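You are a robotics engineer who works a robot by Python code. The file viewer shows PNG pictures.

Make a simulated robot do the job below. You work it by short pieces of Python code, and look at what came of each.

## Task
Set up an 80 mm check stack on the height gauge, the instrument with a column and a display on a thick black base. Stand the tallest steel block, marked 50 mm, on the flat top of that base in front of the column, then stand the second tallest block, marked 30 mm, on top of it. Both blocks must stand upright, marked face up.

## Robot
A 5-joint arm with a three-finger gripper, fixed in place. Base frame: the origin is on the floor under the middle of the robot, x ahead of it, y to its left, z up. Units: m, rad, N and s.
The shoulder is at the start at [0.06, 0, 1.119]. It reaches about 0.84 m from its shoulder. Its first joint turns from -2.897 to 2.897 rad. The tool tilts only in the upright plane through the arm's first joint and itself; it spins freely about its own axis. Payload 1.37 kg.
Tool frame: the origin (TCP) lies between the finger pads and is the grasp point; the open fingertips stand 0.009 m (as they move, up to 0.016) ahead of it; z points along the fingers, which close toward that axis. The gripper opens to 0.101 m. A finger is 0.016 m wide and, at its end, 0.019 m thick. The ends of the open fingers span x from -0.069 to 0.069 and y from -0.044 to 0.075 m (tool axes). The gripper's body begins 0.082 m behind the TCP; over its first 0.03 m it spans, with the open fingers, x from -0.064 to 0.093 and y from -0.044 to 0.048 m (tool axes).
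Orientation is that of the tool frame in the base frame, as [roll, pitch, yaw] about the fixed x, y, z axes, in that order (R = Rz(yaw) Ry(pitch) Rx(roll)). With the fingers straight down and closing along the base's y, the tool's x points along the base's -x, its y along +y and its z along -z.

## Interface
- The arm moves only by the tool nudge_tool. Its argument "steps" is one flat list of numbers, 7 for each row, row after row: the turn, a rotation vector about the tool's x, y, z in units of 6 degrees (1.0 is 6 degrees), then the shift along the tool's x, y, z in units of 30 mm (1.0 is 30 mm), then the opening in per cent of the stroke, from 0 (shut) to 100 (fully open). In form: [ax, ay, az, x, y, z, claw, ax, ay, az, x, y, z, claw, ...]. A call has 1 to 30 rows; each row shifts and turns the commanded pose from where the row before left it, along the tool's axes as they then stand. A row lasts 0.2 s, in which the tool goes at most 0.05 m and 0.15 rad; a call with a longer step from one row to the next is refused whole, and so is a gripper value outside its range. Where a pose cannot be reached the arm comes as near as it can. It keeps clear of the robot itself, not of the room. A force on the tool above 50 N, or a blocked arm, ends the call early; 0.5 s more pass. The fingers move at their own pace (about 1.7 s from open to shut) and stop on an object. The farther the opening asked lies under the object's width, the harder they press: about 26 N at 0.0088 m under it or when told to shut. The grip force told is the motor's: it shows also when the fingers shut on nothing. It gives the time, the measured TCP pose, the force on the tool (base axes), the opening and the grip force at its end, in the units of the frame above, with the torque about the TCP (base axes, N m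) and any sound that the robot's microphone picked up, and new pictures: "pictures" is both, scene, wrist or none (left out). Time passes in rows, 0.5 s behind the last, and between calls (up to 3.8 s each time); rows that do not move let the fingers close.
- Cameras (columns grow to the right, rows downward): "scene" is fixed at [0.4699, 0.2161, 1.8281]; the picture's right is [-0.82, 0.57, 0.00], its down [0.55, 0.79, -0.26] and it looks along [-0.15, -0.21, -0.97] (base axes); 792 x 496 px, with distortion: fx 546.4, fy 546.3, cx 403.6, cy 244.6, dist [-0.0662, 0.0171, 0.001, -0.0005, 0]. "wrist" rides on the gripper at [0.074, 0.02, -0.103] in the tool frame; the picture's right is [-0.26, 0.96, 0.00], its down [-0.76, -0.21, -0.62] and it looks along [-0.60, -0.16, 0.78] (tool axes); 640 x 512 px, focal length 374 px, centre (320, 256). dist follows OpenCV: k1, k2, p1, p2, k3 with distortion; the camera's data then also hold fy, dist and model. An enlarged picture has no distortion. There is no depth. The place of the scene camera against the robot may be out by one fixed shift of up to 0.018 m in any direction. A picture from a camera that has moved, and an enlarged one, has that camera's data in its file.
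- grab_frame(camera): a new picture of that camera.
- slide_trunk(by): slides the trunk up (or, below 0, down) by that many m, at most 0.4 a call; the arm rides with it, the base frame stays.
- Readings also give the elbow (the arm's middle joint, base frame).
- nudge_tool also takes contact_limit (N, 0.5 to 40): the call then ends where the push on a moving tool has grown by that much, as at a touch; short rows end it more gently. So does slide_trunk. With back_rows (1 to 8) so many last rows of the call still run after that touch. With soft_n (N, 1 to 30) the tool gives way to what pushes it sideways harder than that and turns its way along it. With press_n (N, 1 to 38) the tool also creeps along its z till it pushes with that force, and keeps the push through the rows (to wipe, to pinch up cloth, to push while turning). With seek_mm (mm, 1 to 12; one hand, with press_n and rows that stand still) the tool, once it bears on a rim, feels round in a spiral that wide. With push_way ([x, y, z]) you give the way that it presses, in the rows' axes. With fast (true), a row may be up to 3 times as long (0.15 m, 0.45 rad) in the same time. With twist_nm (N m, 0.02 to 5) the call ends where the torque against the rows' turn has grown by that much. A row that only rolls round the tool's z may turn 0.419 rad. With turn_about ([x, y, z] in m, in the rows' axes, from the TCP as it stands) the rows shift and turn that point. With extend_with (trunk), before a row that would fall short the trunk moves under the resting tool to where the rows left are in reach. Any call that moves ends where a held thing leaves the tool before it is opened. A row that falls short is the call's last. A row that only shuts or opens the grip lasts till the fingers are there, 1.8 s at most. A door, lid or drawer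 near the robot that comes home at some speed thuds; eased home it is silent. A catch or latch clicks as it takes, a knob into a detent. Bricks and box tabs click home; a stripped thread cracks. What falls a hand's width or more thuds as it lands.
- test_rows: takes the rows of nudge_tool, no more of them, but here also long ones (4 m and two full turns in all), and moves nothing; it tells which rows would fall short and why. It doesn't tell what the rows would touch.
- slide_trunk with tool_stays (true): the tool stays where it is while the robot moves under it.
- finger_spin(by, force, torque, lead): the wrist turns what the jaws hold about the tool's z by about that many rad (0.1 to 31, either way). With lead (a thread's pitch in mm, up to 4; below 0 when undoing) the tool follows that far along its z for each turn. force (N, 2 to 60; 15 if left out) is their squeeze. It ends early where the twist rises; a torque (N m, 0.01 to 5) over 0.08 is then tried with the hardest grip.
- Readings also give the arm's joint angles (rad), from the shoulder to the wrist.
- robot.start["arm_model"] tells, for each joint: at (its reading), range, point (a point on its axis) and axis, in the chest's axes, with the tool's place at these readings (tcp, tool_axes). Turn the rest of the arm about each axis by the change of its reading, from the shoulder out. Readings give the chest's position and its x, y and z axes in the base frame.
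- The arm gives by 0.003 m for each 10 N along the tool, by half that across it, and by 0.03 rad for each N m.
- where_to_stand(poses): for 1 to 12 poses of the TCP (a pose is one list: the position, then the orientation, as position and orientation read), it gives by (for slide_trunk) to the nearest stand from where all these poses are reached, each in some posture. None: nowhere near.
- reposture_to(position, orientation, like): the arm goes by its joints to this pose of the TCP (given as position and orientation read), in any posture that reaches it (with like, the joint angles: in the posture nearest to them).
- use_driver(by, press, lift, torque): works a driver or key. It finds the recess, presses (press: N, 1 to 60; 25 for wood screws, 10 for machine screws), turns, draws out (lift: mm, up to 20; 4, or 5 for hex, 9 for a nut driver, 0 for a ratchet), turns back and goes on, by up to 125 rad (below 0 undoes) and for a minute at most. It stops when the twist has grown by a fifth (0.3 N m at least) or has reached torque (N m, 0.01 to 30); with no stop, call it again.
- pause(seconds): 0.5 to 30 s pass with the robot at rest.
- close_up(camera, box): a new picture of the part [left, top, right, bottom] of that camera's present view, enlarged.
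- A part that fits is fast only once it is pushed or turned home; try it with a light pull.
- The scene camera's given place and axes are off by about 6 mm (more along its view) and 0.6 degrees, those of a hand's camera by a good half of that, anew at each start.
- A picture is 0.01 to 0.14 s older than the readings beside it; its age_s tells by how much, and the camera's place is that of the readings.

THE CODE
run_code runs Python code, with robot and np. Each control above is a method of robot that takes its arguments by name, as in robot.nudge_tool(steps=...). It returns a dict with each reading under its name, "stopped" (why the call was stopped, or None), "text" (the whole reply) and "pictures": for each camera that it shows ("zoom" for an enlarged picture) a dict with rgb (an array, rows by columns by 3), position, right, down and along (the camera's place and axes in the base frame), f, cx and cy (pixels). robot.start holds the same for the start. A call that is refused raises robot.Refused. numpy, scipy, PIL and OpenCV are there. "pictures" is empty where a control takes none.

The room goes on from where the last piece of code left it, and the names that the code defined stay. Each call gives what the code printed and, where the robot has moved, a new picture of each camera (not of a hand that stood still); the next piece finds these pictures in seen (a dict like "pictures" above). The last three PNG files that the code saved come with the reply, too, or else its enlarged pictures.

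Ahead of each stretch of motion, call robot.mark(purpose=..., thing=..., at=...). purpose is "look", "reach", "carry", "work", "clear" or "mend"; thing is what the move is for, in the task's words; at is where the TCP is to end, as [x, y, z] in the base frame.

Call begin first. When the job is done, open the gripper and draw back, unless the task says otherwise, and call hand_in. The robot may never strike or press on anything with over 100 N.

Request:
begin()

```text
The code runs in /workdir/runs/start0.
time: 0.0
position: [0.3675, -0.2314, 1.2081]
orientation: [-3.14, 0.0, -3.141]
force: [0.1, 0.1, 0.0]
wrist_torque: [0.01, -0.02, 0.0]
opening: 0.0983
grasp_force: 0.1
joint angles: [0.644, 0.258, 0.0, 1.424, 0.0, 1.459, -0.644]
elbow: [0.1574, -0.0697, 1.4358]
trunk travel left (down, up): [-0.518, 0.072]
chest position: [-0.0004, 0.0007, 1.1198]
chest axes: [[1.0, -0.0002, 0.0004], [0.0002, 1.0, -0.0001], [-0.0004, 0.0001, 1.0]]
at 0 s; pictures: scene, wrist
```

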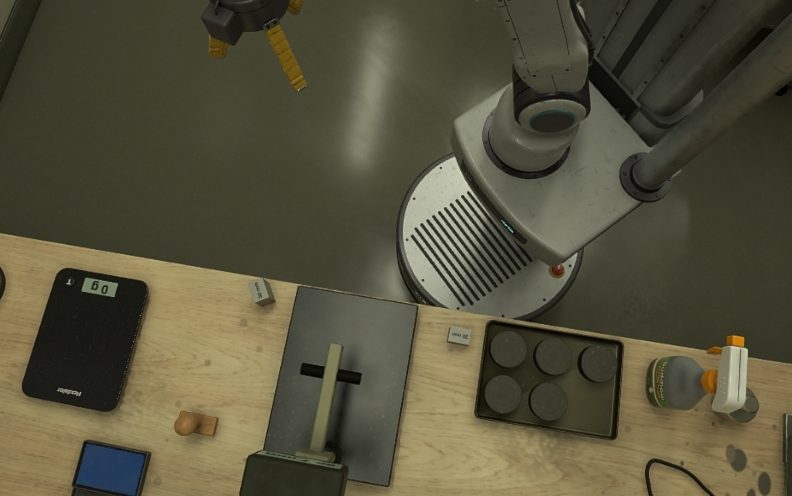

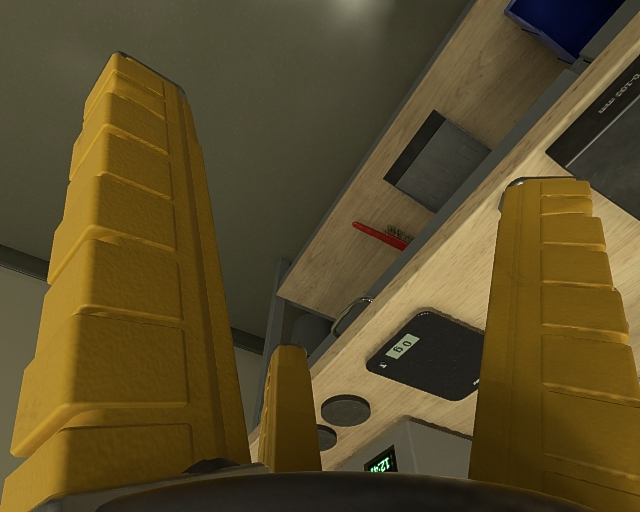

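```python
import json
print({k:v for k,v in robot.start.items() if k not in('pictures','text')})
for c,p in robot.start['pictures'].items():
    print(c,{k:v for k,v in p.items() if k!='rgb'})
from PIL import Image
z1=robot.close_up(camera='scene',box=[220,250,330,330])['pictures']['zoom']
z2=robot.close_up(camera='scene',box=[405,295,515,375])['pictures']['zoom']
z3=robot.close_up(camera='scene',box=[200,250,520,496])['pictures']['zoom']
for i,z in enumerate([z1,z2,z3]):
    print({k:v for k,v in z.items() if k!='rgb'},z['rgb'].shape)
    Image.fromarray(z['rgb']).save(f'z{i}.png')
```

```text
{'stopped': None, 'time': 0.0, 'position': [0.3675, -0.2314, 1.2081], 'orientation': [-3.14, 0.0, -3.141], 'force': [0.1, 0.1, 0.0], 'wrist_torque': [0.01, -0.02, 0.0], 'opening': 0.0983, 'grasp_force': 0.1, 'joint angles': [0.644, 0.258, 0.0, 1.424, 0.0, 1.459, -0.644], 'elbow': [0.1574, -0.0697, 1.4358], 'trunk travel left (down, up)': [-0.518, 0.072], 'chest position': [-0.0004, 0.0007, 1.1198], 'chest axes': [[1.0, -0.0002, 0.0004], [0.0002, 1.0, -0.0001], [-0.0004, 0.0001, 1.0]], 'arm_model': {'at': [0.64472, 0.25831, 0.0, 1.42349, 0.0, 1.45979, -0.64455], 'range': [[-2.86234, 2.86234], [-1.46608, 2.05949], [0.0, 0.0], [0.03491, 2.56563], [0.0, 0.0], [-2.00713, 2.00713], [-3.00197, 3.00197]], 'point': [[0.0604, -0.0001, -0.1563], [0.0604, -0.0002, 0.0001], [0.0811, -0.0157, 0.098], [0.1565, -0.0724, 0.3176], [0.2266, -0.125, 0.3431], [0.3687, -0.232, 0.3232], [0.3687, -0.2319, 0.2532]], 'axis': [[-0.0004, 0.0001, -1.0], [0.601, 0.7993, -0.0001], [0.0, 0.0, 0.0], [0.601, 0.7993, -0.0001], [0.0, 0.0, 0.0], [0.601, 0.7993, -0.0001], [-0.0004, 0.0002, -1.0]], 'slides': [False, False, False, False, False, False, False], 'tcp': [0.3687, -0.2319, 0.0883], 'tool_axes': [[-1.0, 0.0002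, 0.0004], [0.0002, 1.0, 0.0002], [-0.0004, 0.0002, -1.0]]}}
scene {'position': array([0.4699, 0.2161, 1.8281]), 'right': array([-0.8207,  0.5714,  0.    ]), 'down': array([ 0.5516,  0.7923, -0.2606]), 'along': array([-0.1489, -0.2139, -0.9654]), 'f': 546.4, 'cx': 403.6, 'cy': 244.6, 'fy': 546.3, 'dist': array([-0.0662,  0.0171,  0.001 , -0.0005,  0.    ]), 'model': 'radial', 'age_s': 0.029}
wrist {'position': array([ 0.2952, -0.2115,  1.3121]), 'right': array([2.651e-01, 9.642e-01, 8.000e-04]), 'down': array([ 0.756 , -0.2084,  0.6205]), 'along': array([ 0.5985, -0.1639, -0.7842]), 'f': 373.8, 'cx': 320.0, 'cy': 256.0, 'age_s': 0.043}
{'position': array([0.4699, 0.2161, 1.8281]), 'right': array([-0.8207,  0.5714,  0.    ]), 'down': array([ 0.5516,  0.7923, -0.2606]), 'along': array([-0.1489, -0.2139, -0.9654]), 'f': 3374.3, 'cx': 1194.8, 'cy': -33.5, 'age_s': 0.029} (498, 792, 3)
{'position': array([0.4699, 0.2161, 1.8281]), 'right': array([-0.8207,  0.5714,  0.    ]), 'down': array([ 0.5516,  0.7923, -0.2606]), 'along': array([-0.1489, -0.2139, -0.9654]), 'f': 3370.7, 'cx': 45.8, 'cy': -311.1, 'age_s': 0.029} (498, 792, 3)
{'position': array([0.4699, 0.2161, 1.8281]), 'right': array([-0.8207,  0.5714,  0.    ]), 'down': array([ 0.5516,  0.7923, -0.2606]), 'along': array([-0.1489, -0.2139, -0.9654]), 'f': 1084.0, 'cx': 484.6, 'cy': -10.8, 'age_s': 0.029} (498, 792, 3)
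at 0 s; pictures: z0.png, z1.png, z2.png
```

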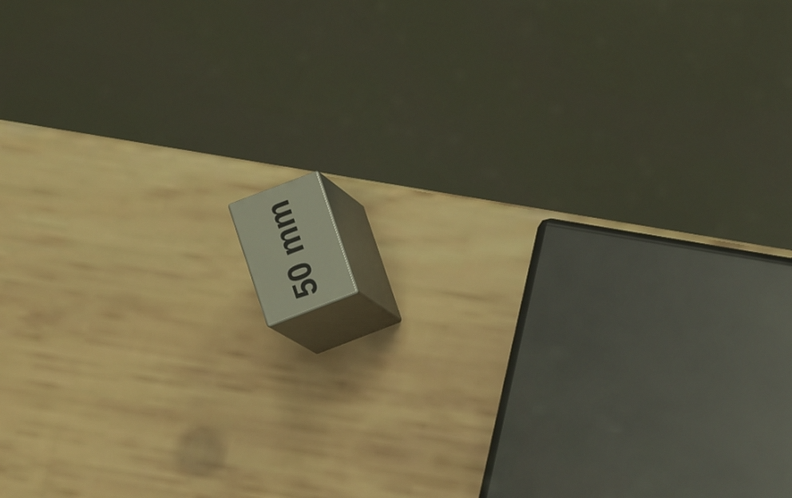

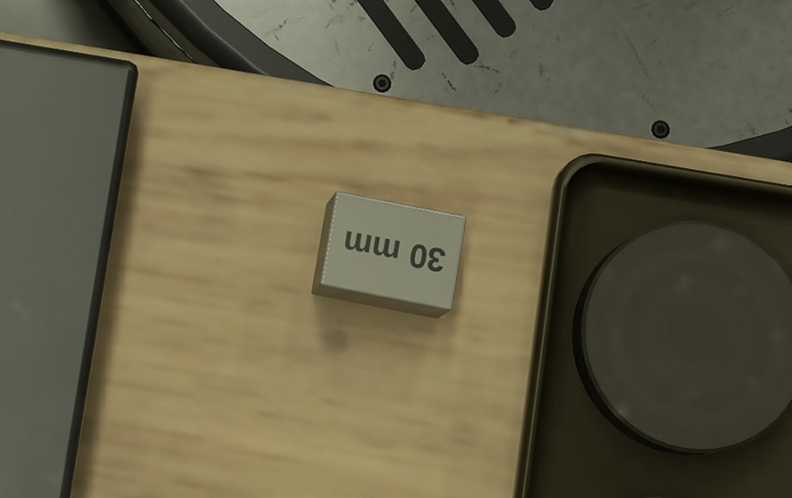

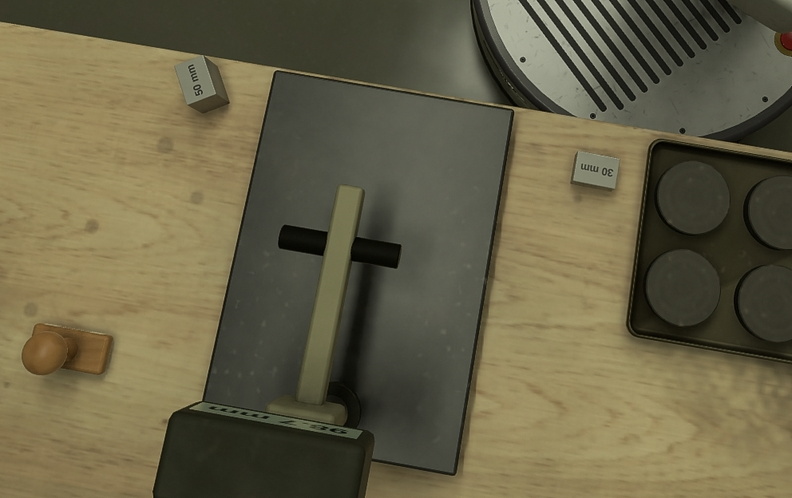

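```python
w1=robot.close_up(camera='wrist',box=[480,30,640,230])['pictures']['zoom']
w2=robot.close_up(camera='wrist',box=[300,290,500,490])['pictures']['zoom']
s4=robot.close_up(camera='scene',box=[0,250,200,420])['pictures']['zoom']
for i,z in enumerate([w1,w2,s4]):
    print({k:v for k,v in z.items() if k!='rgb'},z['rgb'].shape)
    Image.fromarray(z['rgb']).save(f'z{i}.png')
```

```text
{'position': array([ 0.2952, -0.2115,  1.3121]), 'right': array([2.651e-01, 9.642e-01, 8.000e-04]), 'down': array([ 0.756 , -0.2084,  0.6205]), 'along': array([ 0.5985, -0.1639, -0.7842]), 'f': 957.0, 'cx': -179.2, 'cy': 578.6, 'age_s': 0.043} (512, 640, 3)
{'position': array([ 0.2952, -0.2115,  1.3121]), 'right': array([2.651e-01, 9.642e-01, 8.000e-04]), 'down': array([ 0.756 , -0.2084,  0.6205]), 'along': array([ 0.5985, -0.1639, -0.7842]), 'f': 957.0, 'cx': 115.2, 'cy': -87.0, 'age_s': 0.043} (512, 640, 3)
{'position': array([0.4699, 0.2161, 1.8281]), 'right': array([-0.8207,  0.5714,  0.    ]), 'down': array([ 0.5516,  0.7923, -0.2606]), 'along': array([-0.1489, -0.2139, -0.9654]), 'f': 1542.9, 'cx': 1200.6, 'cy': -14.9, 'age_s': 0.029} (498, 792, 3)
at 0 s; pictures: z0.png, z1.png, z2.png
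```

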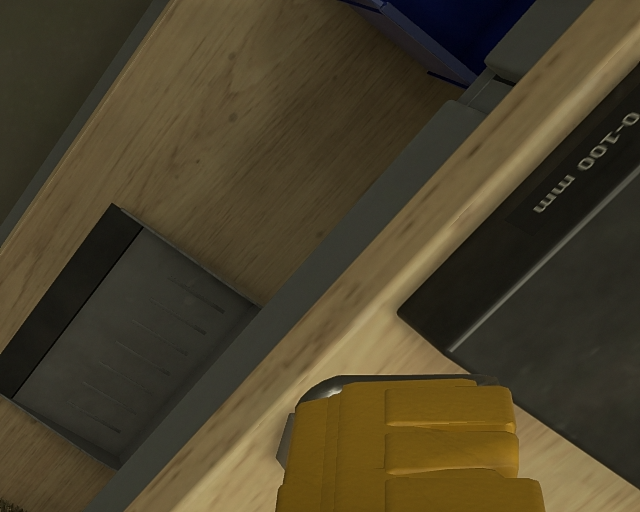

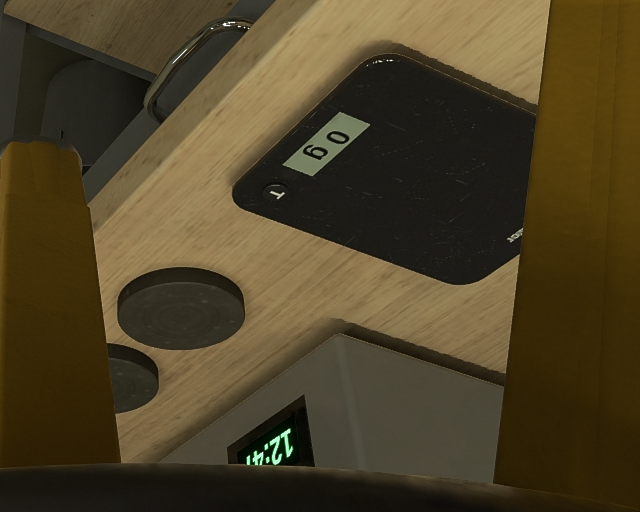

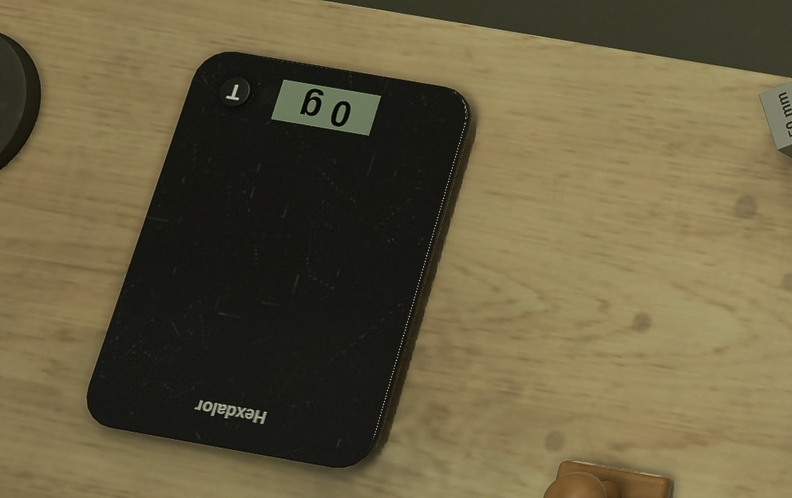

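```python
def ray(p,u,v):
    d=p['along']+p['right']*(u-p['cx'])/p['f']+p['down']*(v-p['cy'])/p['f']
    return np.array(p['position']),d/np.linalg.norm(d)
def tri(*rs):
    A=np.zeros((3,3));b=np.zeros(3)
    for o,d in rs:
        M=np.eye(3)-np.outer(d,d);A+=M;b+=M@o
    x=np.linalg.solve(A,b)
    return x,[np.linalg.norm(np.cross(x-o,d)) for o,d in rs]
def onz(p,u,v,z):
    o,d=ray(p,u,v);return o+d*(z-o[2])/d[2]
def proj(p,X):
    d=np.array(X)-p['position'];zz=d@p['along']
    return np.array([p['cx']+p['f']*(d@p['right'])/zz,p['cy']+p['f']*(d@p['down'])/zz])
np.set_printoptions(precision=4,suppress=True)
for a,b in [((283,80),(282,165)),((381,96),(339,112)),((370,136),(370,125)),((271,119),(311,176)),((234,92),(275,193))]:
    print(tri(ray(s4,*a),ray(w2,*b)))
print('base corner top',tri(ray(z1,545,223),ray(w1,449,352)))
# 50 block
for zt in [0.85,0.88,0.9,0.92,0.95]:
    T=[onz(z1,*q,zt+0.05) for q in [(229,206),(318,171),(358,292),(269,326)]]
    B=[onz(z1,*q,zt) for q in [(364,207),(402,320),(317,353)]]
    print(zt,np.mean(T,0),[np.linalg.norm(T[i]-T[i-1]) for i in range(4)],[(T[i+1]-B[i])[:2] for i in range(3)])
```

```text
(array([ 0.8092, -0.2429,  0.9345]), [np.float64(0.0007083765589274524), np.float64(0.0007083765589273314)])
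(array([ 0.7661, -0.2013,  0.9352]), [np.float64(0.0003885067793315494), np.float64(0.00038850677933164137)])
(array([ 0.7825, -0.1842,  0.9353]), [np.float64(0.00020065725328931636), np.float64(0.00020065725328926402)])
(array([ 0.8258, -0.2265,  0.9341]), [np.float64(0.00029283498653388796), np.float64(0.00029283498653394043)])
(array([ 0.8355, -0.252 ,  0.9359]), [np.float64(0.0008014638085789976), np.float64(0.0008014638085787693)])
base corner top (array([ 0.5161, -0.0164,  0.9633]), [np.float64(0.0016883237727701615), np.float64(0.0016883237727702794)])
0.85 [ 0.5793 -0.0663  0.9   ] [np.float64(0.036409008730256986), np.float64(0.02617839708075141), np.float64(0.036778647684405204), np.float64(0.025845223766639686)] [array([ 0.0006, -0.001 ]), array([ 0.0008, -0.0003]), array([ 0.0006, -0.0004])]
0.88 [ 0.5758 -0.0571  0.93  ] [np.float64(0.03523212018170865), np.float64(0.02533220387697758), np.float64(0.03558981088822791), np.float64(0.02500980009139003)] [array([ 0.0004, -0.0005]), array([0.0006, 0.0001]), array([0.0004, 0.0001])]
0.9 [ 0.5735 -0.051   0.95  ] [np.float64(0.03444752781600977), np.float64(0.02476807507446157), np.float64(0.03479725302410972), np.float64(0.02445285097455699)] [array([ 0.0003, -0.0001]), array([0.0005, 0.0004]), array([0.0002, 0.0004])]
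0.92 [ 0.5711 -0.045   0.97  ] [np.float64(0.03366293545031093), np.float64(0.024203946271945782), np.float64(0.03400469515999148), np.float64(0.023895901857723934)] [array([0.0002, 0.0002]), array([0.0004, 0.0007]), array([0.0001, 0.0007])]
0.95 [ 0.5676 -0.0358  1.    ] [np.float64(0.03248604690176258), np.float64(0.023357753068171748), np.float64(0.032815858363814156), np.float64(0.023060478182474184)] [array([-0.    ,  0.0007]), array([0.0002, 0.0011]), array([-0.0001,  0.0011])]
at 0 s; pictures: none, as the robot has not moved
```

```python
c=tri(ray(z1,541,221),ray(w1,446,351))[0];print(c)
for z in [0.90,0.91,0.915,0.92,0.93]:
    print(z,onz(w1,398,314,z))
zb=0.961
for q in [(274,71),(514,110),(455,474),(204,401)]:
    print('base',onz(z3,*q,zb))
for z in [1.06,1.08,1.10,1.12]:
    print(z,'tip',onz(z3,352,186,z),'root',onz(z3,312,402,z),'bar',onz(z3,280,237,z),onz(z3,400,256,z))
T=[onz(z2,*q,0.945) for q in [(336,192),(466,215),(451,310),(321,285)]]
print(np.array(T),np.mean(T,0),[np.linalg.norm(T[i]-T[i-1]) for i in range(4)])
T=[onz(z1,*q,0.965) for q in [(229,206),(318,171),(358,292),(269,326)]]
print(np.array(T),np.mean(T,0))
print('tray',onz(z2,556,180,0.94),onz(z2,520,490,0.94))
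print('table edge',onz(z2,300,80,0.915),onz(z1,100,136,0.915))
s5=robot.close_up(camera='scene',box=[230,390,400,496])['pictures']['zoom']
s6=robot.close_up(camera='scene',box=[170,0,340,106])['pictures']['zoom']
s7=robot.close_up(camera='scene',box=[270,320,400,410])['pictures']['zoom']
for i,z in enumerate([s5,s6,s7]):
    Image.fromarray(z['rgb']).save(f'z{i}.png')
```

```text
[ 0.5163 -0.0174  0.9625]
0.9 [ 0.5322 -0.0065  0.9   ]
0.91 [ 0.5264 -0.0115  0.91  ]
0.915 [ 0.5236 -0.0139  0.915 ]
0.92 [ 0.5207 -0.0164  0.92  ]
0.93 [ 0.5149 -0.0214  0.93  ]
base [ 0.5158 -0.0173  0.961 ]
base [0.3743 0.1201 0.961 ]
base [0.5662 0.3161 0.961 ]
base [0.6924 0.1666 0.961 ]
1.06 tip [0.5091 0.11   1.06  ] root [0.6083 0.2138 1.06  ] bar [0.5689 0.1107 1.06  ] [0.5079 0.1687 1.06  ]
1.08 tip [0.508  0.1127 1.08  ] root [0.6047 0.2139 1.08  ] bar [0.5663 0.1135 1.08  ] [0.5069 0.17   1.08  ]
1.1 tip [0.507  0.1155 1.1   ] root [0.6011 0.2139 1.1   ] bar [0.5637 0.1162 1.1   ] [0.5059 0.1712 1.1   ]
1.12 tip [0.506  0.1182 1.12  ] root [0.5975 0.214  1.12  ] bar [0.5612 0.1189 1.12  ] [0.5049 0.1724 1.12  ]
[[0.3492 0.1753 0.945 ]
 [0.325  0.1994 0.945 ]
 [0.3427 0.2168 0.945 ]
 [0.3666 0.1924 0.945 ]] [0.3459 0.196  0.945 ] [np.float64(0.024388048881982226), np.float64(0.03424382555209118), np.float64(0.02485225857126491), np.float64(0.03407740832991639)]
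[[ 0.5797 -0.0657  0.965 ]
 [ 0.5559 -0.0604  0.965 ]
 [ 0.5639 -0.0272  0.965 ]
 [ 0.5873 -0.0327  0.965 ]] [ 0.5717 -0.0465  0.965 ]
tray [0.2993 0.2055 0.94  ] [0.3547 0.2635 0.94  ]
table edge [0.3353 0.1438 0.915 ] [ 0.6053 -0.1194  0.915 ]
at 0 s; pictures: z0.png, z1.png, z2.png
```

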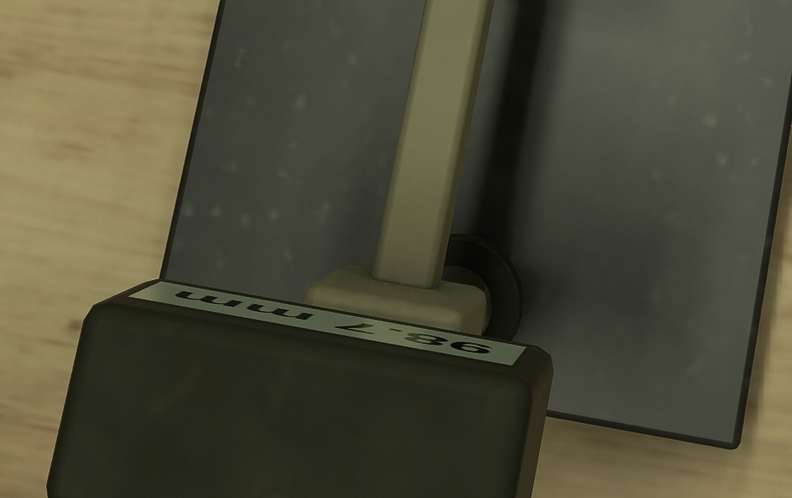

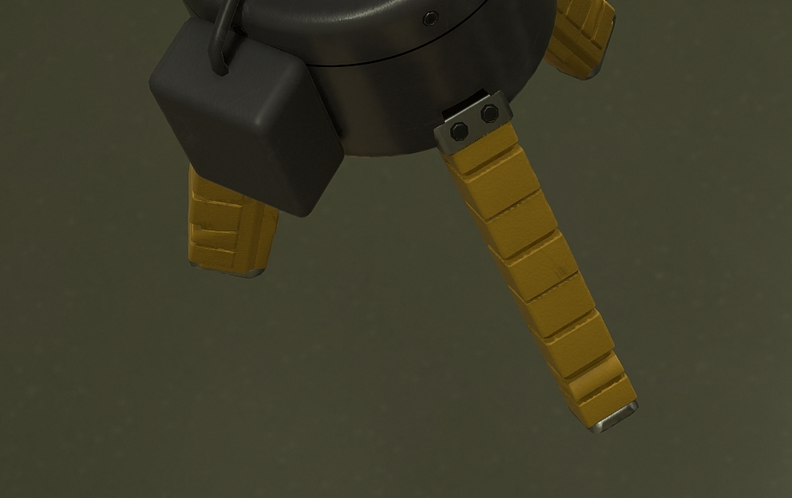

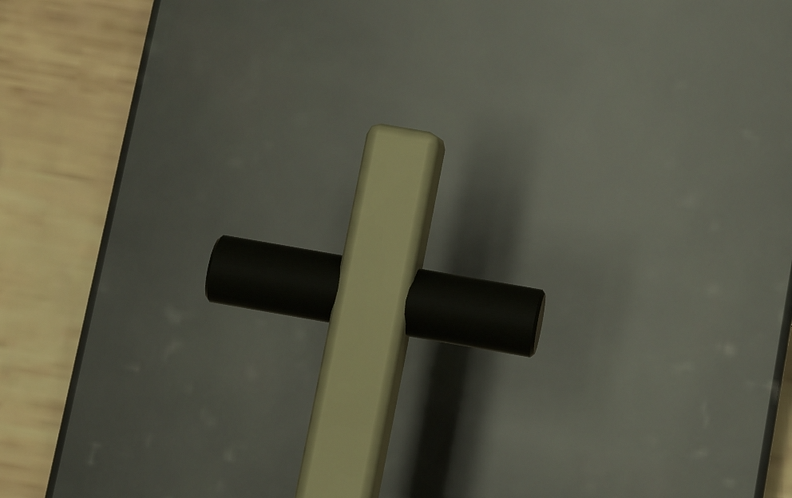

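```python
from scipy.spatial.transform import Rotation as Rot, Slerp
def Rdown(ydeg):
    a=np.radians(ydeg);y=np.array([np.cos(a),np.sin(a),0]);z=np.array([0,0,-1.]);return np.column_stack([np.cross(y,z),y,z])
cmd={'p':np.array(robot.start['position']),'R':Rot.from_euler('xyz',robot.start['orientation']).as_matrix(),'g':98.}
def plan(pts,R1=None,g1=None,vmax=0.04,wmax=0.13,nmin=3,gspan=(0,1),rspan=(0,1),smooth=2):
    P=np.array([cmd['p']]+[np.array(q,float) for q in pts])
    for _ in range(smooth if len(P)>2 else 0):
        Q=[P[0]]
        for i in range(len(P)-1):
            if i>0:Q.append(.75*P[i]+.25*P[i+1])
            if i<len(P)-2:Q.append(.25*P[i]+.75*P[i+1])
        P=np.array(Q+[P[-1]])
    L=np.r_[0,np.cumsum(np.linalg.norm(np.diff(P,axis=0),axis=1))]
    R0=cmd['R'];R1=R0 if R1 is None else R1;g0=cmd['g'];g1=g0 if g1 is None else g1
    rv=Rot.from_matrix(R0.T@R1).as_rotvec()
    n=int(max(nmin,np.ceil(1.5*L[-1]/vmax),np.ceil(1.5*np.linalg.norm(rv)/wmax/(rspan[1]-rspan[0]))))
    rows=[];p=cmd['p'].copy();R=R0.copy();tr=[]
    for i in range(1,n+1):
        t=i/n;s=t*t*(3-2*t)
        q=np.array([np.interp(s*L[-1],L,P[:,k]) for k in range(3)])
        sr=np.clip((s-rspan[0])/(rspan[1]-rspan[0]),0,1);sg=np.clip((s-gspan[0])/(gspan[1]-gspan[0]),0,1)
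        Rn=R0@Rot.from_rotvec(rv*sr).as_matrix()
        rows.append(list(np.degrees(Rot.from_matrix(R.T@Rn).as_rotvec())/6)+list(R.T@(q-p)/0.03)+[g0+(g1-g0)*sg])
        p,R=q,Rn;tr.append(q)
    return rows,dict(p=p,R=R,g=g1),np.array(tr)
def show(r):
    print({k:r.get(k) for k in ['stopped','time','position','orientation','force','wrist_torque','opening','grasp_force']})
    ex=[k for k in r if k not in robot.start and k!='pictures']
    if ex:print({k:r[k] for k in ex})
def go(pts,R1=None,g1=None,extra=None,kw={},**k):
    rows,end,tr=plan(pts,R1,g1,**k)
    if extra: rows+=extra; end['g']=extra[-1][6]
    r=robot.nudge_tool(steps=[float(x) for row in rows for x in row],**kw)
    cmd.update(end);show(r);return r
tgt=[0.5766,-0.0456,1.045]
rows,end,tr=plan([[0.55,-0.07,1.13],tgt],Rdown(166.8),70)
print(len(rows),robot.test_rows(steps=[float(x) for row in rows for x in row])['text'])
robot.mark(purpose='reach',thing='50 mm steel block',at=tgt)
r=go([[0.55,-0.07,1.13],tgt],Rdown(166.8),70)
```

```text
16 every row is in reach
{'stopped': None, 'time': 4.3, 'position': [0.5794, -0.0477, 1.0445], 'orientation': [3.141, -0.001, -1.804], 'force': [-0.3, -0.6, -0.3], 'wrist_torque': [-0.01, 0.0, -0.02], 'opening': 0.0696, 'grasp_force': 2.2}
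{"joints allow a turn about the tool's z of": [4.363, -1.571]}
at 4 s; pictures: scene, wrist
```

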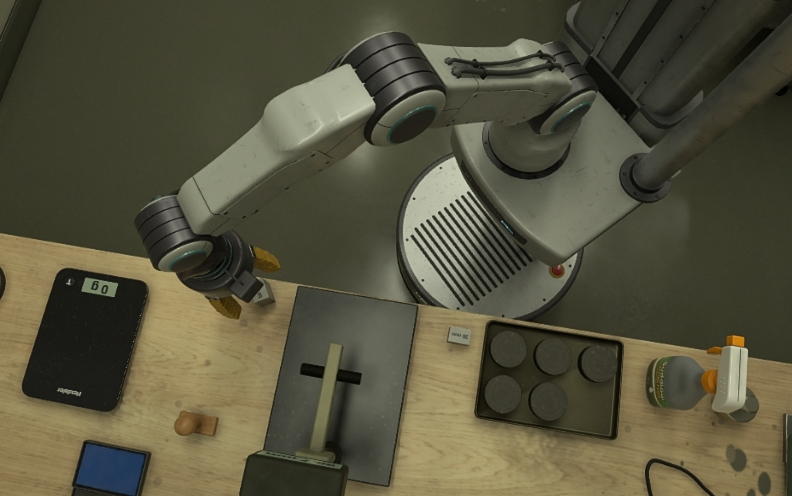

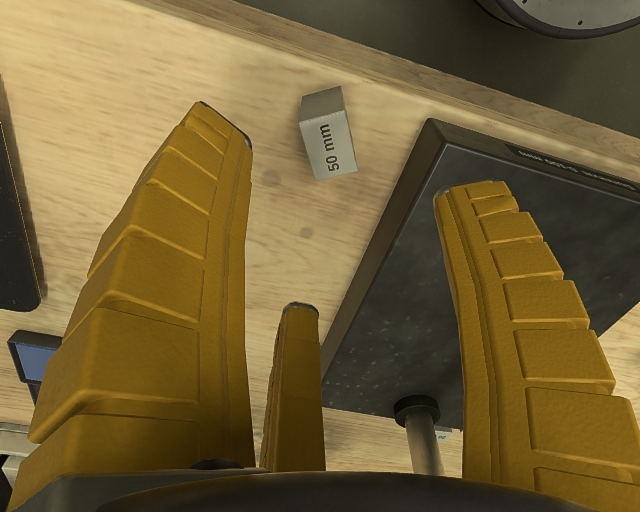

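```python
print(r['text'])
print({k:v for k,v in seen['wrist'].items() if k!='rgb'})
wA=seen['wrist']
w3=robot.close_up(camera='wrist',box=[260,78,397,188])['pictures']['zoom']
w4=robot.close_up(camera='wrist',box=[390,90,515,190])['pictures']['zoom']
w5=robot.close_up(camera='wrist',box=[300,340,480,484])['pictures']['zoom']
for i,z in enumerate([w3,w4,w5]):
    print({k:v for k,v in z.items() if k!='rgb'})
    Image.fromarray(z['rgb']).save(f'z{i}.png')
```

```text
time: 4.3
position: [0.5794, -0.0477, 1.0445]
orientation: [3.141, -0.001, -1.804]
force: [-0.3, -0.6, -0.3]
wrist_torque: [-0.01, 0.0, -0.02]
opening: 0.0696
grasp_force: 2.2
joint angles: [0.091, 0.773, 0.0, 1.148, 0.0, 1.22, -1.429]
elbow: [0.321, -0.0232, 1.3331]
joints allow a turn about the tool's z of: [4.363, -1.571]
trunk travel left (down, up): [-0.518, 0.072]
chest position: [0.0016, 0.0, 1.1189]
chest axes: [[1.0, 0.0, -0.0003], [0.0, 1.0, -0.0005], [0.0003, 0.0005, 1.0]]
{'position': array([ 0.5425, -0.1149,  1.1473]), 'right': array([-0.8771,  0.4803,  0.0003]), 'down': array([0.3772, 0.6885, 0.6195]), 'along': array([ 0.2973,  0.5435, -0.785 ]), 'f': 373.8, 'cx': 320.0, 'cy': 256.0, 'age_s': 0.04}
{'position': array([ 0.5425, -0.1149,  1.1473]), 'right': array([-0.8771,  0.4803,  0.0003]), 'down': array([0.3772, 0.6885, 0.6195]), 'along': array([ 0.2973,  0.5435, -0.785 ]), 'f': 1740.0, 'cx': 280.4, 'cy': 828.5, 'age_s': 0.04}
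{'position': array([ 0.5425, -0.1149,  1.1473]), 'right': array([-0.8771,  0.4803,  0.0003]), 'down': array([0.3772, 0.6885, 0.6195]), 'along': array([ 0.2973,  0.5435, -0.785 ]), 'f': 1914.0, 'cx': -358.4, 'cy': 849.9, 'age_s': 0.04}
{'position': array([ 0.5425, -0.1149,  1.1473]), 'right': array([-0.8771,  0.4803,  0.0003]), 'down': array([0.3772, 0.6885, 0.6195]), 'along': array([ 0.2973,  0.5435, -0.785 ]), 'f': 1329.2, 'cx': 71.1, 'cy': -298.7, 'age_s': 0.04}
at 4 s; pictures: z0.png, z1.png, z2.png
```

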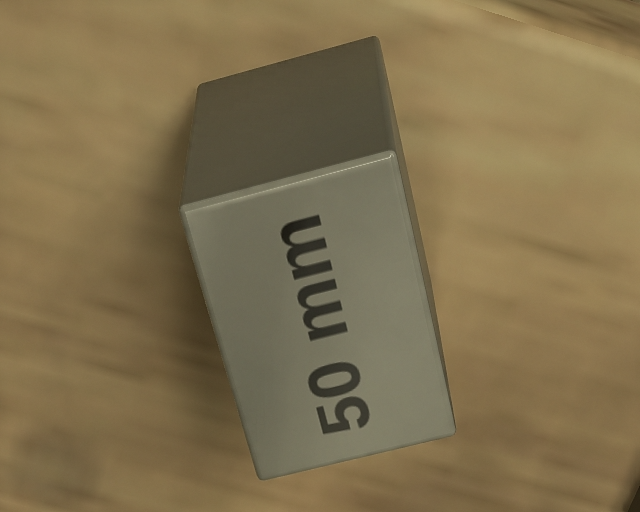

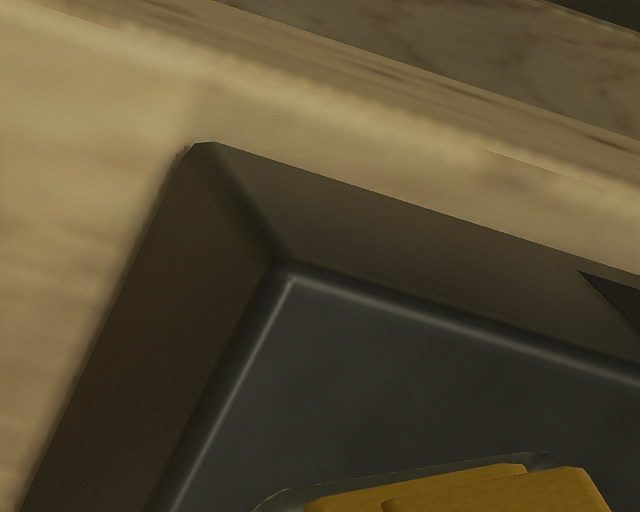

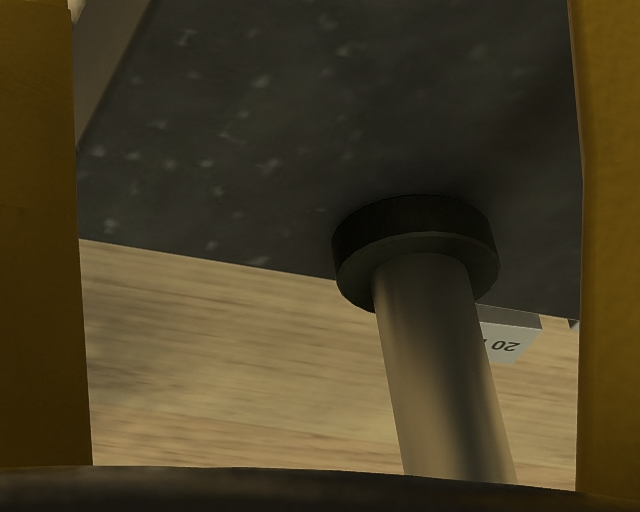

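```python
from scipy.optimize import least_squares
S=[(229,206),(318,171),(358,292),(269,326)]
W=[(180,207),(395,149),(457,434),(259,481)]
T=[]
for a,b in zip(S,W):
    x=tri(ray(z1,*a),ray(w3,*b));print(x);T.append(x[0])
print(np.mean(T,0))
def corners(cx,cy,zt,ang,L,Wd,H):
    y=np.array([np.cos(ang),np.sin(ang),0]);x=np.cross(y,[0,0,-1.]);c=np.array([cx,cy,zt])
    top=[c+x*L/2-y*Wd/2,c+x*L/2+y*Wd/2,c-x*L/2+y*Wd/2,c-x*L/2-y*Wd/2]
    return top+[t-[0,0,H] for t in top]
def res(v):
    C=corners(*v,0.05)
    return np.concatenate([proj(w3,C[i])-q for i,q in zip([0,1,2,3,4,5],W+[(198,84),(379,35)])])
s=least_squares(res,[0.571,-0.044,0.97,2.91,0.034,0.024]);print(s.x,np.degrees(s.x[3]),s.fun)
print('base top corner',tri(ray(w4,292,279),ray(w1,449,352)),tri(ray(w4,292,279),ray(z1,546,225)))
print('base bottom corner',tri(ray(w4,198,140),ray(w1,397,314)))
for z in [.92,.925,.93]:print(onz(w4,196,136,z))
for z in [.955,.96,.965]:print(onz(w4,281,259,z))
```

```text
(array([ 0.5804, -0.0659,  0.9648]), [np.float64(0.0007216080029989098), np.float64(0.0007216080029987162)])
(array([ 0.5574, -0.0605,  0.9648]), [np.float64(0.001470537246883369), np.float64(0.0014705372468836891)])
(array([ 0.5656, -0.0279,  0.9627]), [np.float64(0.0014278953434437853), np.float64(0.0014278953434437034)])
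(array([ 0.5887, -0.0336,  0.9627]), [np.float64(0.0010974235600113922), np.float64(0.0010974235600112669)])
[ 0.573  -0.047   0.9637]
[ 0.5775 -0.0398  0.9441  2.8926  0.0361  0.0257] 165.7355946772301 [ 0.1951 -0.5721  1.8085  0.7505 -0.308   0.3088  1.0164 -0.5489 -1.604
  0.1822 -1.5643 -0.1576]
base top corner (array([ 0.5203, -0.016 ,  0.9586]), [np.float64(0.00121143188539167), np.float64(0.001211431885391623)]) (array([ 0.5177, -0.0163,  0.9556]), [np.float64(0.0025107817770070573), np.float64(0.002510781777006969)])
base bottom corner (array([ 0.5205, -0.0179,  0.9199]), [np.float64(0.0010251971385273582), np.float64(0.0010251971385273403)])
[ 0.5207 -0.0196  0.92  ]
[ 0.5212 -0.0217  0.925 ]
[ 0.5217 -0.0238  0.93  ]
[ 0.5204 -0.0181  0.955 ]
[ 0.521  -0.0206  0.96  ]
[ 0.5216 -0.0231  0.965 ]
at 4 s; pictures: none, as the robot has not moved
```

```python
import cv2
AM=robot.start['arm_model']
def fk(q,chest=(0,0,1.1194)):
    p=np.array(AM['tcp']);R=np.array(AM['tool_axes']).T
    for i in reversed(range(7)):
        ax=np.array(AM['axis'][i])
        if not ax.any():continue
        Q=Rot.from_rotvec(ax/np.linalg.norm(ax)*(q[i]-AM['at'][i])).as_matrix();o=np.array(AM['point'][i])
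        p=o+Q@(p-o);R=Q@R
    return p+chest,R
print(fk(robot.start['joint angles'])[0],fk(r['joint angles'])[0],cmd['p'])
rA=r
def ortho(p,z,x0,x1,y0,y1,res=0.0004):
    xs=np.arange(x0,x1,res);ys=np.arange(y1,y0,-res)
    X,Y=np.meshgrid(xs,ys);D=np.stack([X,Y,np.full_like(X,z)],-1)-p['position']
    zz=D@p['along'];u=p['cx']+p['f']*(D@p['right'])/zz;v=p['cy']+p['f']*(D@p['down'])/zz
    return cv2.remap(p['rgb'],u.astype('f4'),v.astype('f4'),cv2.INTER_CUBIC)
w6=robot.close_up(camera='wrist',box=[130,20,480,300])['pictures']['zoom']
a=ortho(z3,0.91,0.48,0.76,-0.14,0.14);b=ortho(wA,0.91,0.48,0.76,-0.14,0.14)
Image.fromarray(np.hstack([a,b])).save('o.png')
w7=robot.close_up(camera='wrist',box=[0,270,160,398])['pictures']['zoom']
s8=robot.close_up(camera='scene',box=[160,220,320,330])['pictures']['zoom']
Image.fromarray(w7['rgb']).save('z0.png');Image.fromarray(s8['rgb']).save('z1.png')
```

```text
[ 0.3689 -0.2317  1.2077] [ 0.5786 -0.0474  1.0443] [ 0.5766 -0.0456  1.045 ]
at 4 s; pictures: o.png, z0.png, z1.png
```

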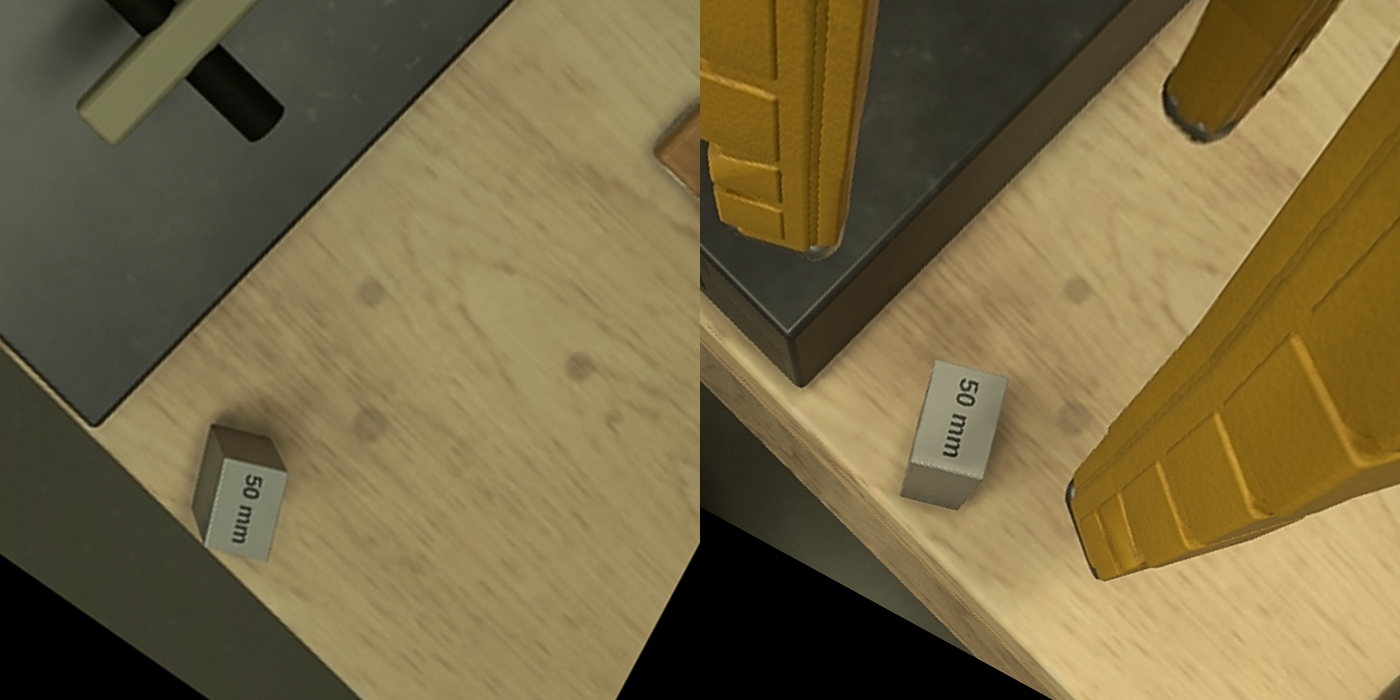

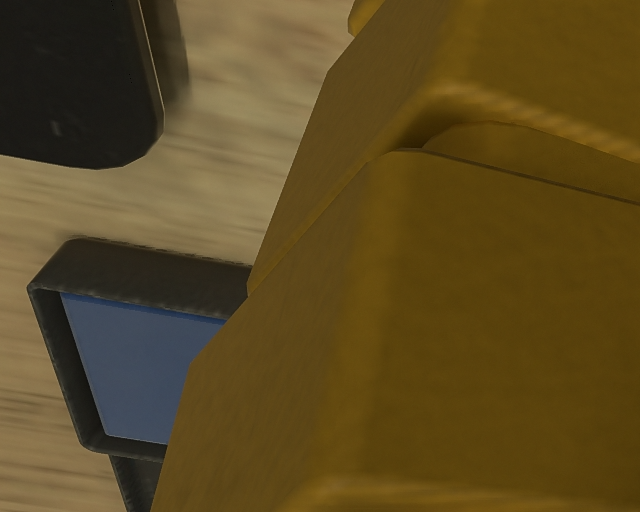

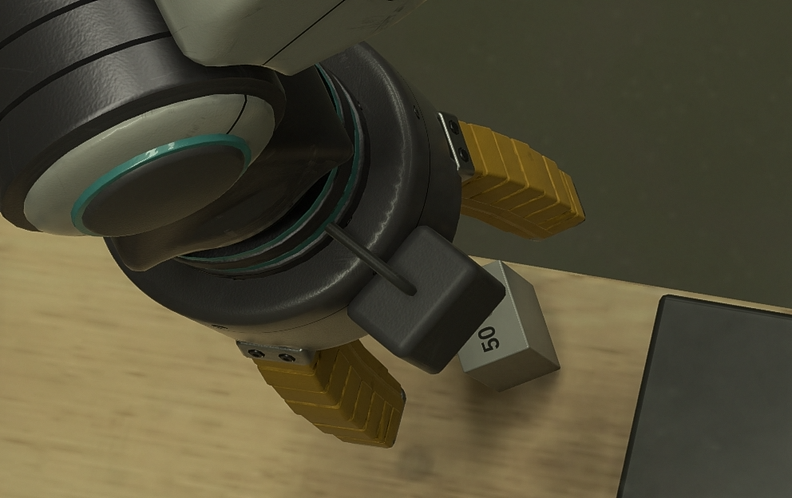

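```python
sc=robot.start['pictures']['scene'];w0=robot.start['pictures']['wrist']
def feat(im):
    g=cv2.cvtColor(im,cv2.COLOR_RGB2GRAY).astype('f4');g=np.log(g+10)
    return cv2.GaussianBlur(g,(0,0),1.5)-cv2.GaussianBlur(g,(0,0),8)
def woodmask(im):
    f=im.astype('f4');return (f[...,0]>95)&(f[...,2]>0.42*f[...,0])&(f[...,2]<0.75*f[...,0])
def match(pa,pb,z,box,res=0.0004,hw=30,sr=25,step=40,th=0.7):
    A=ortho(pa,z,*box,res);B=ortho(pb,z,*box,res);fa,fb=feat(A),feat(B);ma,mb=woodmask(A),woodmask(B);out=[]
    for i in range(hw+sr,A.shape[0]-hw-sr,step):
        for j in range(hw+sr,A.shape[1]-hw-sr,step):
            sl=np.s_[i-hw-8:i+hw+8,j-hw-8:j+hw+8]
            if mb[sl].mean()<0.995 or ma[sl].mean()<0.995:continue
            m=cv2.matchTemplate(fa[i-hw-sr:i+hw+sr,j-hw-sr:j+hw+sr],fb[i-hw:i+hw,j-hw:j+hw],cv2.TM_CCOEFF_NORMED)
            _,mx,_,(u,v)=cv2.minMaxLoc(m)
            if mx>th and 0<u<2*sr and 0<v<2*sr:
                Xb=[box[0]+j*res,box[3]-i*res,z];Xa=[Xb[0]+(u-sr)*res,Xb[1]-(v-sr)*res,z]
                out.append((proj(pa,Xa),proj(pb,Xb),mx,np.array(Xb),np.array(Xa)-Xb))
    return out
M1=match(z3,wA,0.91,(0.48,0.82,-0.16,0.2));M2=match(s4,wA,0.91,(0.55,0.82,-0.25,0.1))
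w8=robot.start['pictures']['wrist']
M3=match(s4,w0,0.91,(0.5,0.95,-0.35,0.1),res=0.0007,sr=15,hw=22,step=20,th=0.6)
M4=match(w0,wA,0.91,(0.5,0.95,-0.35,0.1),res=0.0007,sr=15,hw=20,step=15,th=0.6)
for M in (M1,M2,M3,M4):
    print(len(M))
    for m in M[:14]:print('  ',round(m[2],2),m[3],m[4])
```

```text
32
   0.89 [0.646 0.066 0.91 ] [-0.0024  0.      0.    ]
   0.96 [0.662 0.066 0.91 ] [-0.0024  0.0004  0.    ]
   0.93 [0.678 0.066 0.91 ] [-0.002   0.0008  0.    ]
   0.93 [0.694 0.066 0.91 ] [-0.0016  0.0012  0.    ]
   0.85 [0.63 0.05 0.91] [-0.0024 -0.0012  0.    ]
   0.95 [0.646 0.05  0.91 ] [-0.0024  0.      0.    ]
   0.94 [0.662 0.05  0.91 ] [-0.002  0.     0.   ]
   0.95 [0.678 0.05  0.91 ] [-0.0016  0.0004  0.    ]
   0.93 [0.614 0.034 0.91 ] [-0.0028 -0.0012  0.    ]
   0.98 [0.63  0.034 0.91 ] [-0.0024 -0.0008  0.    ]
   0.97 [0.646 0.034 0.91 ] [-0.0024 -0.0004  0.    ]
   0.97 [0.662 0.034 0.91 ] [-0.0016 -0.0004  0.    ]
   0.94 [0.598 0.018 0.91 ] [-0.0032 -0.002   0.    ]
   0.95 [0.614 0.018 0.91 ] [-0.0028 -0.0016  0.    ]
32
   0.96 [0.684 0.062 0.91 ] [-0.0016  0.0008  0.    ]
   0.86 [0.668 0.046 0.91 ] [-0.0012  0.      0.    ]
   0.95 [0.668 0.03  0.91 ] [-0.0016  0.      0.    ]
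   0.95 [0.652 0.014 0.91 ] [-0.0016 -0.0008  0.    ]
   0.93 [ 0.78  -0.066  0.91 ] [ 0.004  -0.0012  0.    ]
   0.96 [ 0.796 -0.066  0.91 ] [ 0.0048 -0.0012  0.    ]
   0.93 [ 0.748 -0.082  0.91 ] [ 0.0036 -0.0028  0.    ]
   0.96 [ 0.764 -0.082  0.91 ] [ 0.004 -0.002  0.   ]
   0.97 [ 0.78  -0.082  0.91 ] [ 0.0044 -0.002   0.    ]
   0.85 [ 0.62  -0.098  0.91 ] [ 0.     -0.0052  0.    ]
   0.95 [ 0.7   -0.098  0.91 ] [ 0.0024 -0.004   0.    ]
   0.93 [ 0.716 -0.098  0.91 ] [ 0.0028 -0.0036  0.    ]
   0.94 [ 0.732 -0.098  0.91 ] [ 0.0032 -0.0036  0.    ]
   0.92 [ 0.748 -0.098  0.91 ] [ 0.0036 -0.0028  0.    ]
42
   0.8 [ 0.6239 -0.0939  0.91  ] [-0.0063 -0.0056  0.    ]
   0.97 [ 0.6379 -0.0939  0.91  ] [-0.0063 -0.0056  0.    ]
   0.97 [ 0.6519 -0.0939  0.91  ] [-0.007  -0.0049  0.    ]
   0.96 [ 0.6659 -0.0939  0.91  ] [-0.0063 -0.0049  0.    ]
   0.95 [ 0.6799 -0.0939  0.91  ] [-0.0063 -0.0049  0.    ]
   0.93 [ 0.6939 -0.0939  0.91  ] [-0.007  -0.0042  0.    ]
   0.89 [ 0.7079 -0.0939  0.91  ] [-0.0063 -0.0049  0.    ]
   0.82 [ 0.7219 -0.0939  0.91  ] [-0.007  -0.0042  0.    ]
   0.6 [ 0.7359 -0.0939  0.91  ] [-0.007  -0.0035  0.    ]
   0.8 [ 0.6379 -0.1079  0.91  ] [-0.0056 -0.0056  0.    ]
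   0.96 [ 0.6519 -0.1079  0.91  ] [-0.0063 -0.0056  0.    ]
   0.96 [ 0.6659 -0.1079  0.91  ] [-0.0063 -0.0049  0.    ]
   0.96 [ 0.6799 -0.1079  0.91  ] [-0.0063 -0.0049  0.    ]
   0.97 [ 0.6939 -0.1079  0.91  ] [-0.0063 -0.0049  0.    ]
38
   0.88 [ 0.598 -0.082  0.91 ] [0.0049 0.     0.    ]
   0.75 [ 0.6085 -0.082   0.91  ] [ 0.007  -0.0007  0.    ]
   0.91 [ 0.598  -0.0925  0.91  ] [0.0042 0.0007 0.    ]
   0.94 [ 0.6085 -0.0925  0.91  ] [0.0049 0.0007 0.    ]
   0.68 [ 0.724  -0.0925  0.91  ] [0.0098 0.     0.    ]
   0.86 [ 0.6085 -0.103   0.91  ] [0.0028 0.0014 0.    ]
   0.87 [ 0.6925 -0.103   0.91  ] [0.0084 0.0007 0.    ]
   0.96 [ 0.703 -0.103  0.91 ] [0.0084 0.0007 0.    ]
   0.95 [ 0.7135 -0.103   0.91  ] [0.0091 0.0007 0.    ]
   0.96 [ 0.724 -0.103  0.91 ] [0.0098 0.0007 0.    ]
   0.96 [ 0.7345 -0.103   0.91  ] [0.0098 0.0007 0.    ]
   0.92 [ 0.6295 -0.1135  0.91  ] [0.0056 0.     0.    ]
   0.88 [ 0.64   -0.1135  0.91  ] [0.007 0.    0.   ]
   0.88 [ 0.6505 -0.1135  0.91  ] [0.007 0.    0.   ]
at 4 s; pictures: none, as the robot has not moved
```

```python
# params: scene t(3) r(3), wrist mount t(3) r(3) (camera axes), ztable, per-view pose noise (6 each)
views={'S':None,'0':0,'A':1}
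def cam(p,key,v):
    C=np.column_stack([p['right'],p['down'],p['along']]);q=dict(p);pos=np.array(p['position'])
    if key=='S':
        pos=pos+v[0:3];C=Rot.from_rotvec(v[3:6]).as_matrix()@C
    else:
        k=13+6*views[key]
        pos=pos+C@v[6:9]+v[k:k+3];C=Rot.from_rotvec(v[k+3:k+6]).as_matrix()@C@Rot.from_rotvec(v[9:12]).as_matrix()
    q.update(position=pos,right=C[:,0],down=C[:,1],along=C[:,2]);return q
planar=[(z3,'S',wA,'A',M1),(s4,'S',wA,'A',M2),(s4,'S',w0,'0',M3),(w0,'0',wA,'A',M4)]
free=[[(s4,'S',a),(w2,'0',b)] for a,b in [((283,80),(282,165)),((381,96),(339,112)),((370,136),(370,125)),((271,119),(311,176)),((234,92),(275,193))]]
free+=[[(w4,'A',(292,279)),(w1,'0',(449,352))]]
known=[([(z1,'S',a),(w3,'A',b)],0.05) for a,b in zip(S,W)]
def resid(v):
    out=[v[0:3]/0.009,v[3:6]/0.007,v[6:9]/0.0022,v[9:12]/0.004]
    for k in range(len(views)-1):out+=[v[13+6*k:16+6*k]/0.0008,v[16+6*k:19+6*k]/0.001]
    for pa,ka,pb,kb,M in planar:
        ca,cb=cam(pa,ka,v),cam(pb,kb,v)
        for m in M:
            if m[2]>0.85:out.append((onz(ca,*m[0],v[12])-onz(cb,*m[1],v[12]))[:2]/0.0005)
    for f in free:
        rs=[ray(cam(p,k,v),*q) for p,k,q in f];x,_=tri(*rs)
        for o,d in rs:out.append(np.cross(x-o,d)/0.0005)
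    for f,h in known:
        X=[onz(cam(p,k,v),*q,v[12]+h) for p,k,q in f];out.append((X[0]-X[1])[:2]/0.0005)
    return np.concatenate(out)
v0=np.zeros(13+12);v0[12]=0.91
s=least_squares(resid,v0,loss='soft_l1',x_scale=0.003);V=s.x
sd=np.sqrt(np.diag(np.linalg.inv(s.jac.T@s.jac)))
print(V,sd,np.sqrt(np.mean(s.fun**2)),sep='\n')
T=[onz(cam(w3,'A',V),*q,V[12]+0.05) for q in W];print(np.mean(T,0),[np.linalg.norm(T[i]-T[i-1]) for i in range(4)])
d=T[1]-T[0]+T[2]-T[3];e=T[3]-T[0]+T[2]-T[1];print(np.degrees(np.arctan2(d[1],d[0])),np.degrees(np.arctan2(e[1],e[0]))+90)
print([onz(cam(w3,'A',V),*q,V[12])-T[i] for i,q in enumerate([(198,84),(379,35)])])
print(tri(*[ray(cam(p,k,V),*q) for p,k,q in free[-1]]))
print(tri(ray(cam(w4,'A',V),198,140),ray(cam(w1,'0',V),397,314)))
```

```text
[ 0.0034  0.0006  0.0009  0.0077 -0.0055 -0.0073 -0.0026  0.0003  0.0003
  0.0044 -0.0025 -0.0079  0.9006 -0.0002 -0.0001 -0.0007 -0.0001  0.0003
 -0.0003  0.0001  0.0001  0.0007  0.     -0.0001  0.0004]
[0.0041 0.0035 0.005  0.0031 0.0037 0.0057 0.0019 0.0018 0.0019 0.0016
 0.0036 0.0046 0.0033 0.0008 0.0008 0.0011 0.001  0.001  0.001  0.0008
 0.0008 0.0011 0.001  0.001  0.001 ]
0.5811980972572929
[ 0.5796 -0.0441  0.9506] [np.float64(0.03492009577240194), np.float64(0.024770484771787702), np.float64(0.03500771121160926), np.float64(0.02506673411277501)]
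166.44685619054042 166.1497100998634
[array([ 0.0002,  0.    , -0.05  ]), array([-0.    ,  0.0003, -0.05  ])]
(array([ 0.5221, -0.014 ,  0.9474]), [np.float64(3.355865361111727e-05), np.float64(3.3558653611156964e-05)])
(array([ 0.5225, -0.016 ,  0.9067]), [np.float64(9.199944735792643e-05), np.float64(9.199944735792723e-05)])
at 4 s; pictures: none, as the robot has not moved
```

```python
cmd['p']=np.array(rA['position'])
tgt=[0.5850,-0.0455,0.939]
robot.mark(purpose='reach',thing='50 mm steel block',at=tgt)
r=go([[0.5850,-0.0455,1.0],tgt],Rdown(166.4),56,vmax=0.022,gspan=(0,0.5),rspan=(0,0.5))
rB=r
w9=robot.close_up(camera='wrist',box=[170,40,490,296])['pictures']['zoom']
Image.fromarray(w9['rgb']).save('z0.png')
```

```text
{'stopped': None, 'time': 6.7, 'position': [0.5888, -0.0418, 0.9565], 'orientation': [-3.087, 0.007, -1.805], 'force': [1.8, 6.3, 35.9], 'wrist_torque': [1.09, -0.88, 0.22], 'opening': 0.0579, 'grasp_force': 5.9}
{"joints allow a turn about the tool's z of": [4.363, -1.571]}
at 7 s; pictures: scene, wrist, z0.png
```

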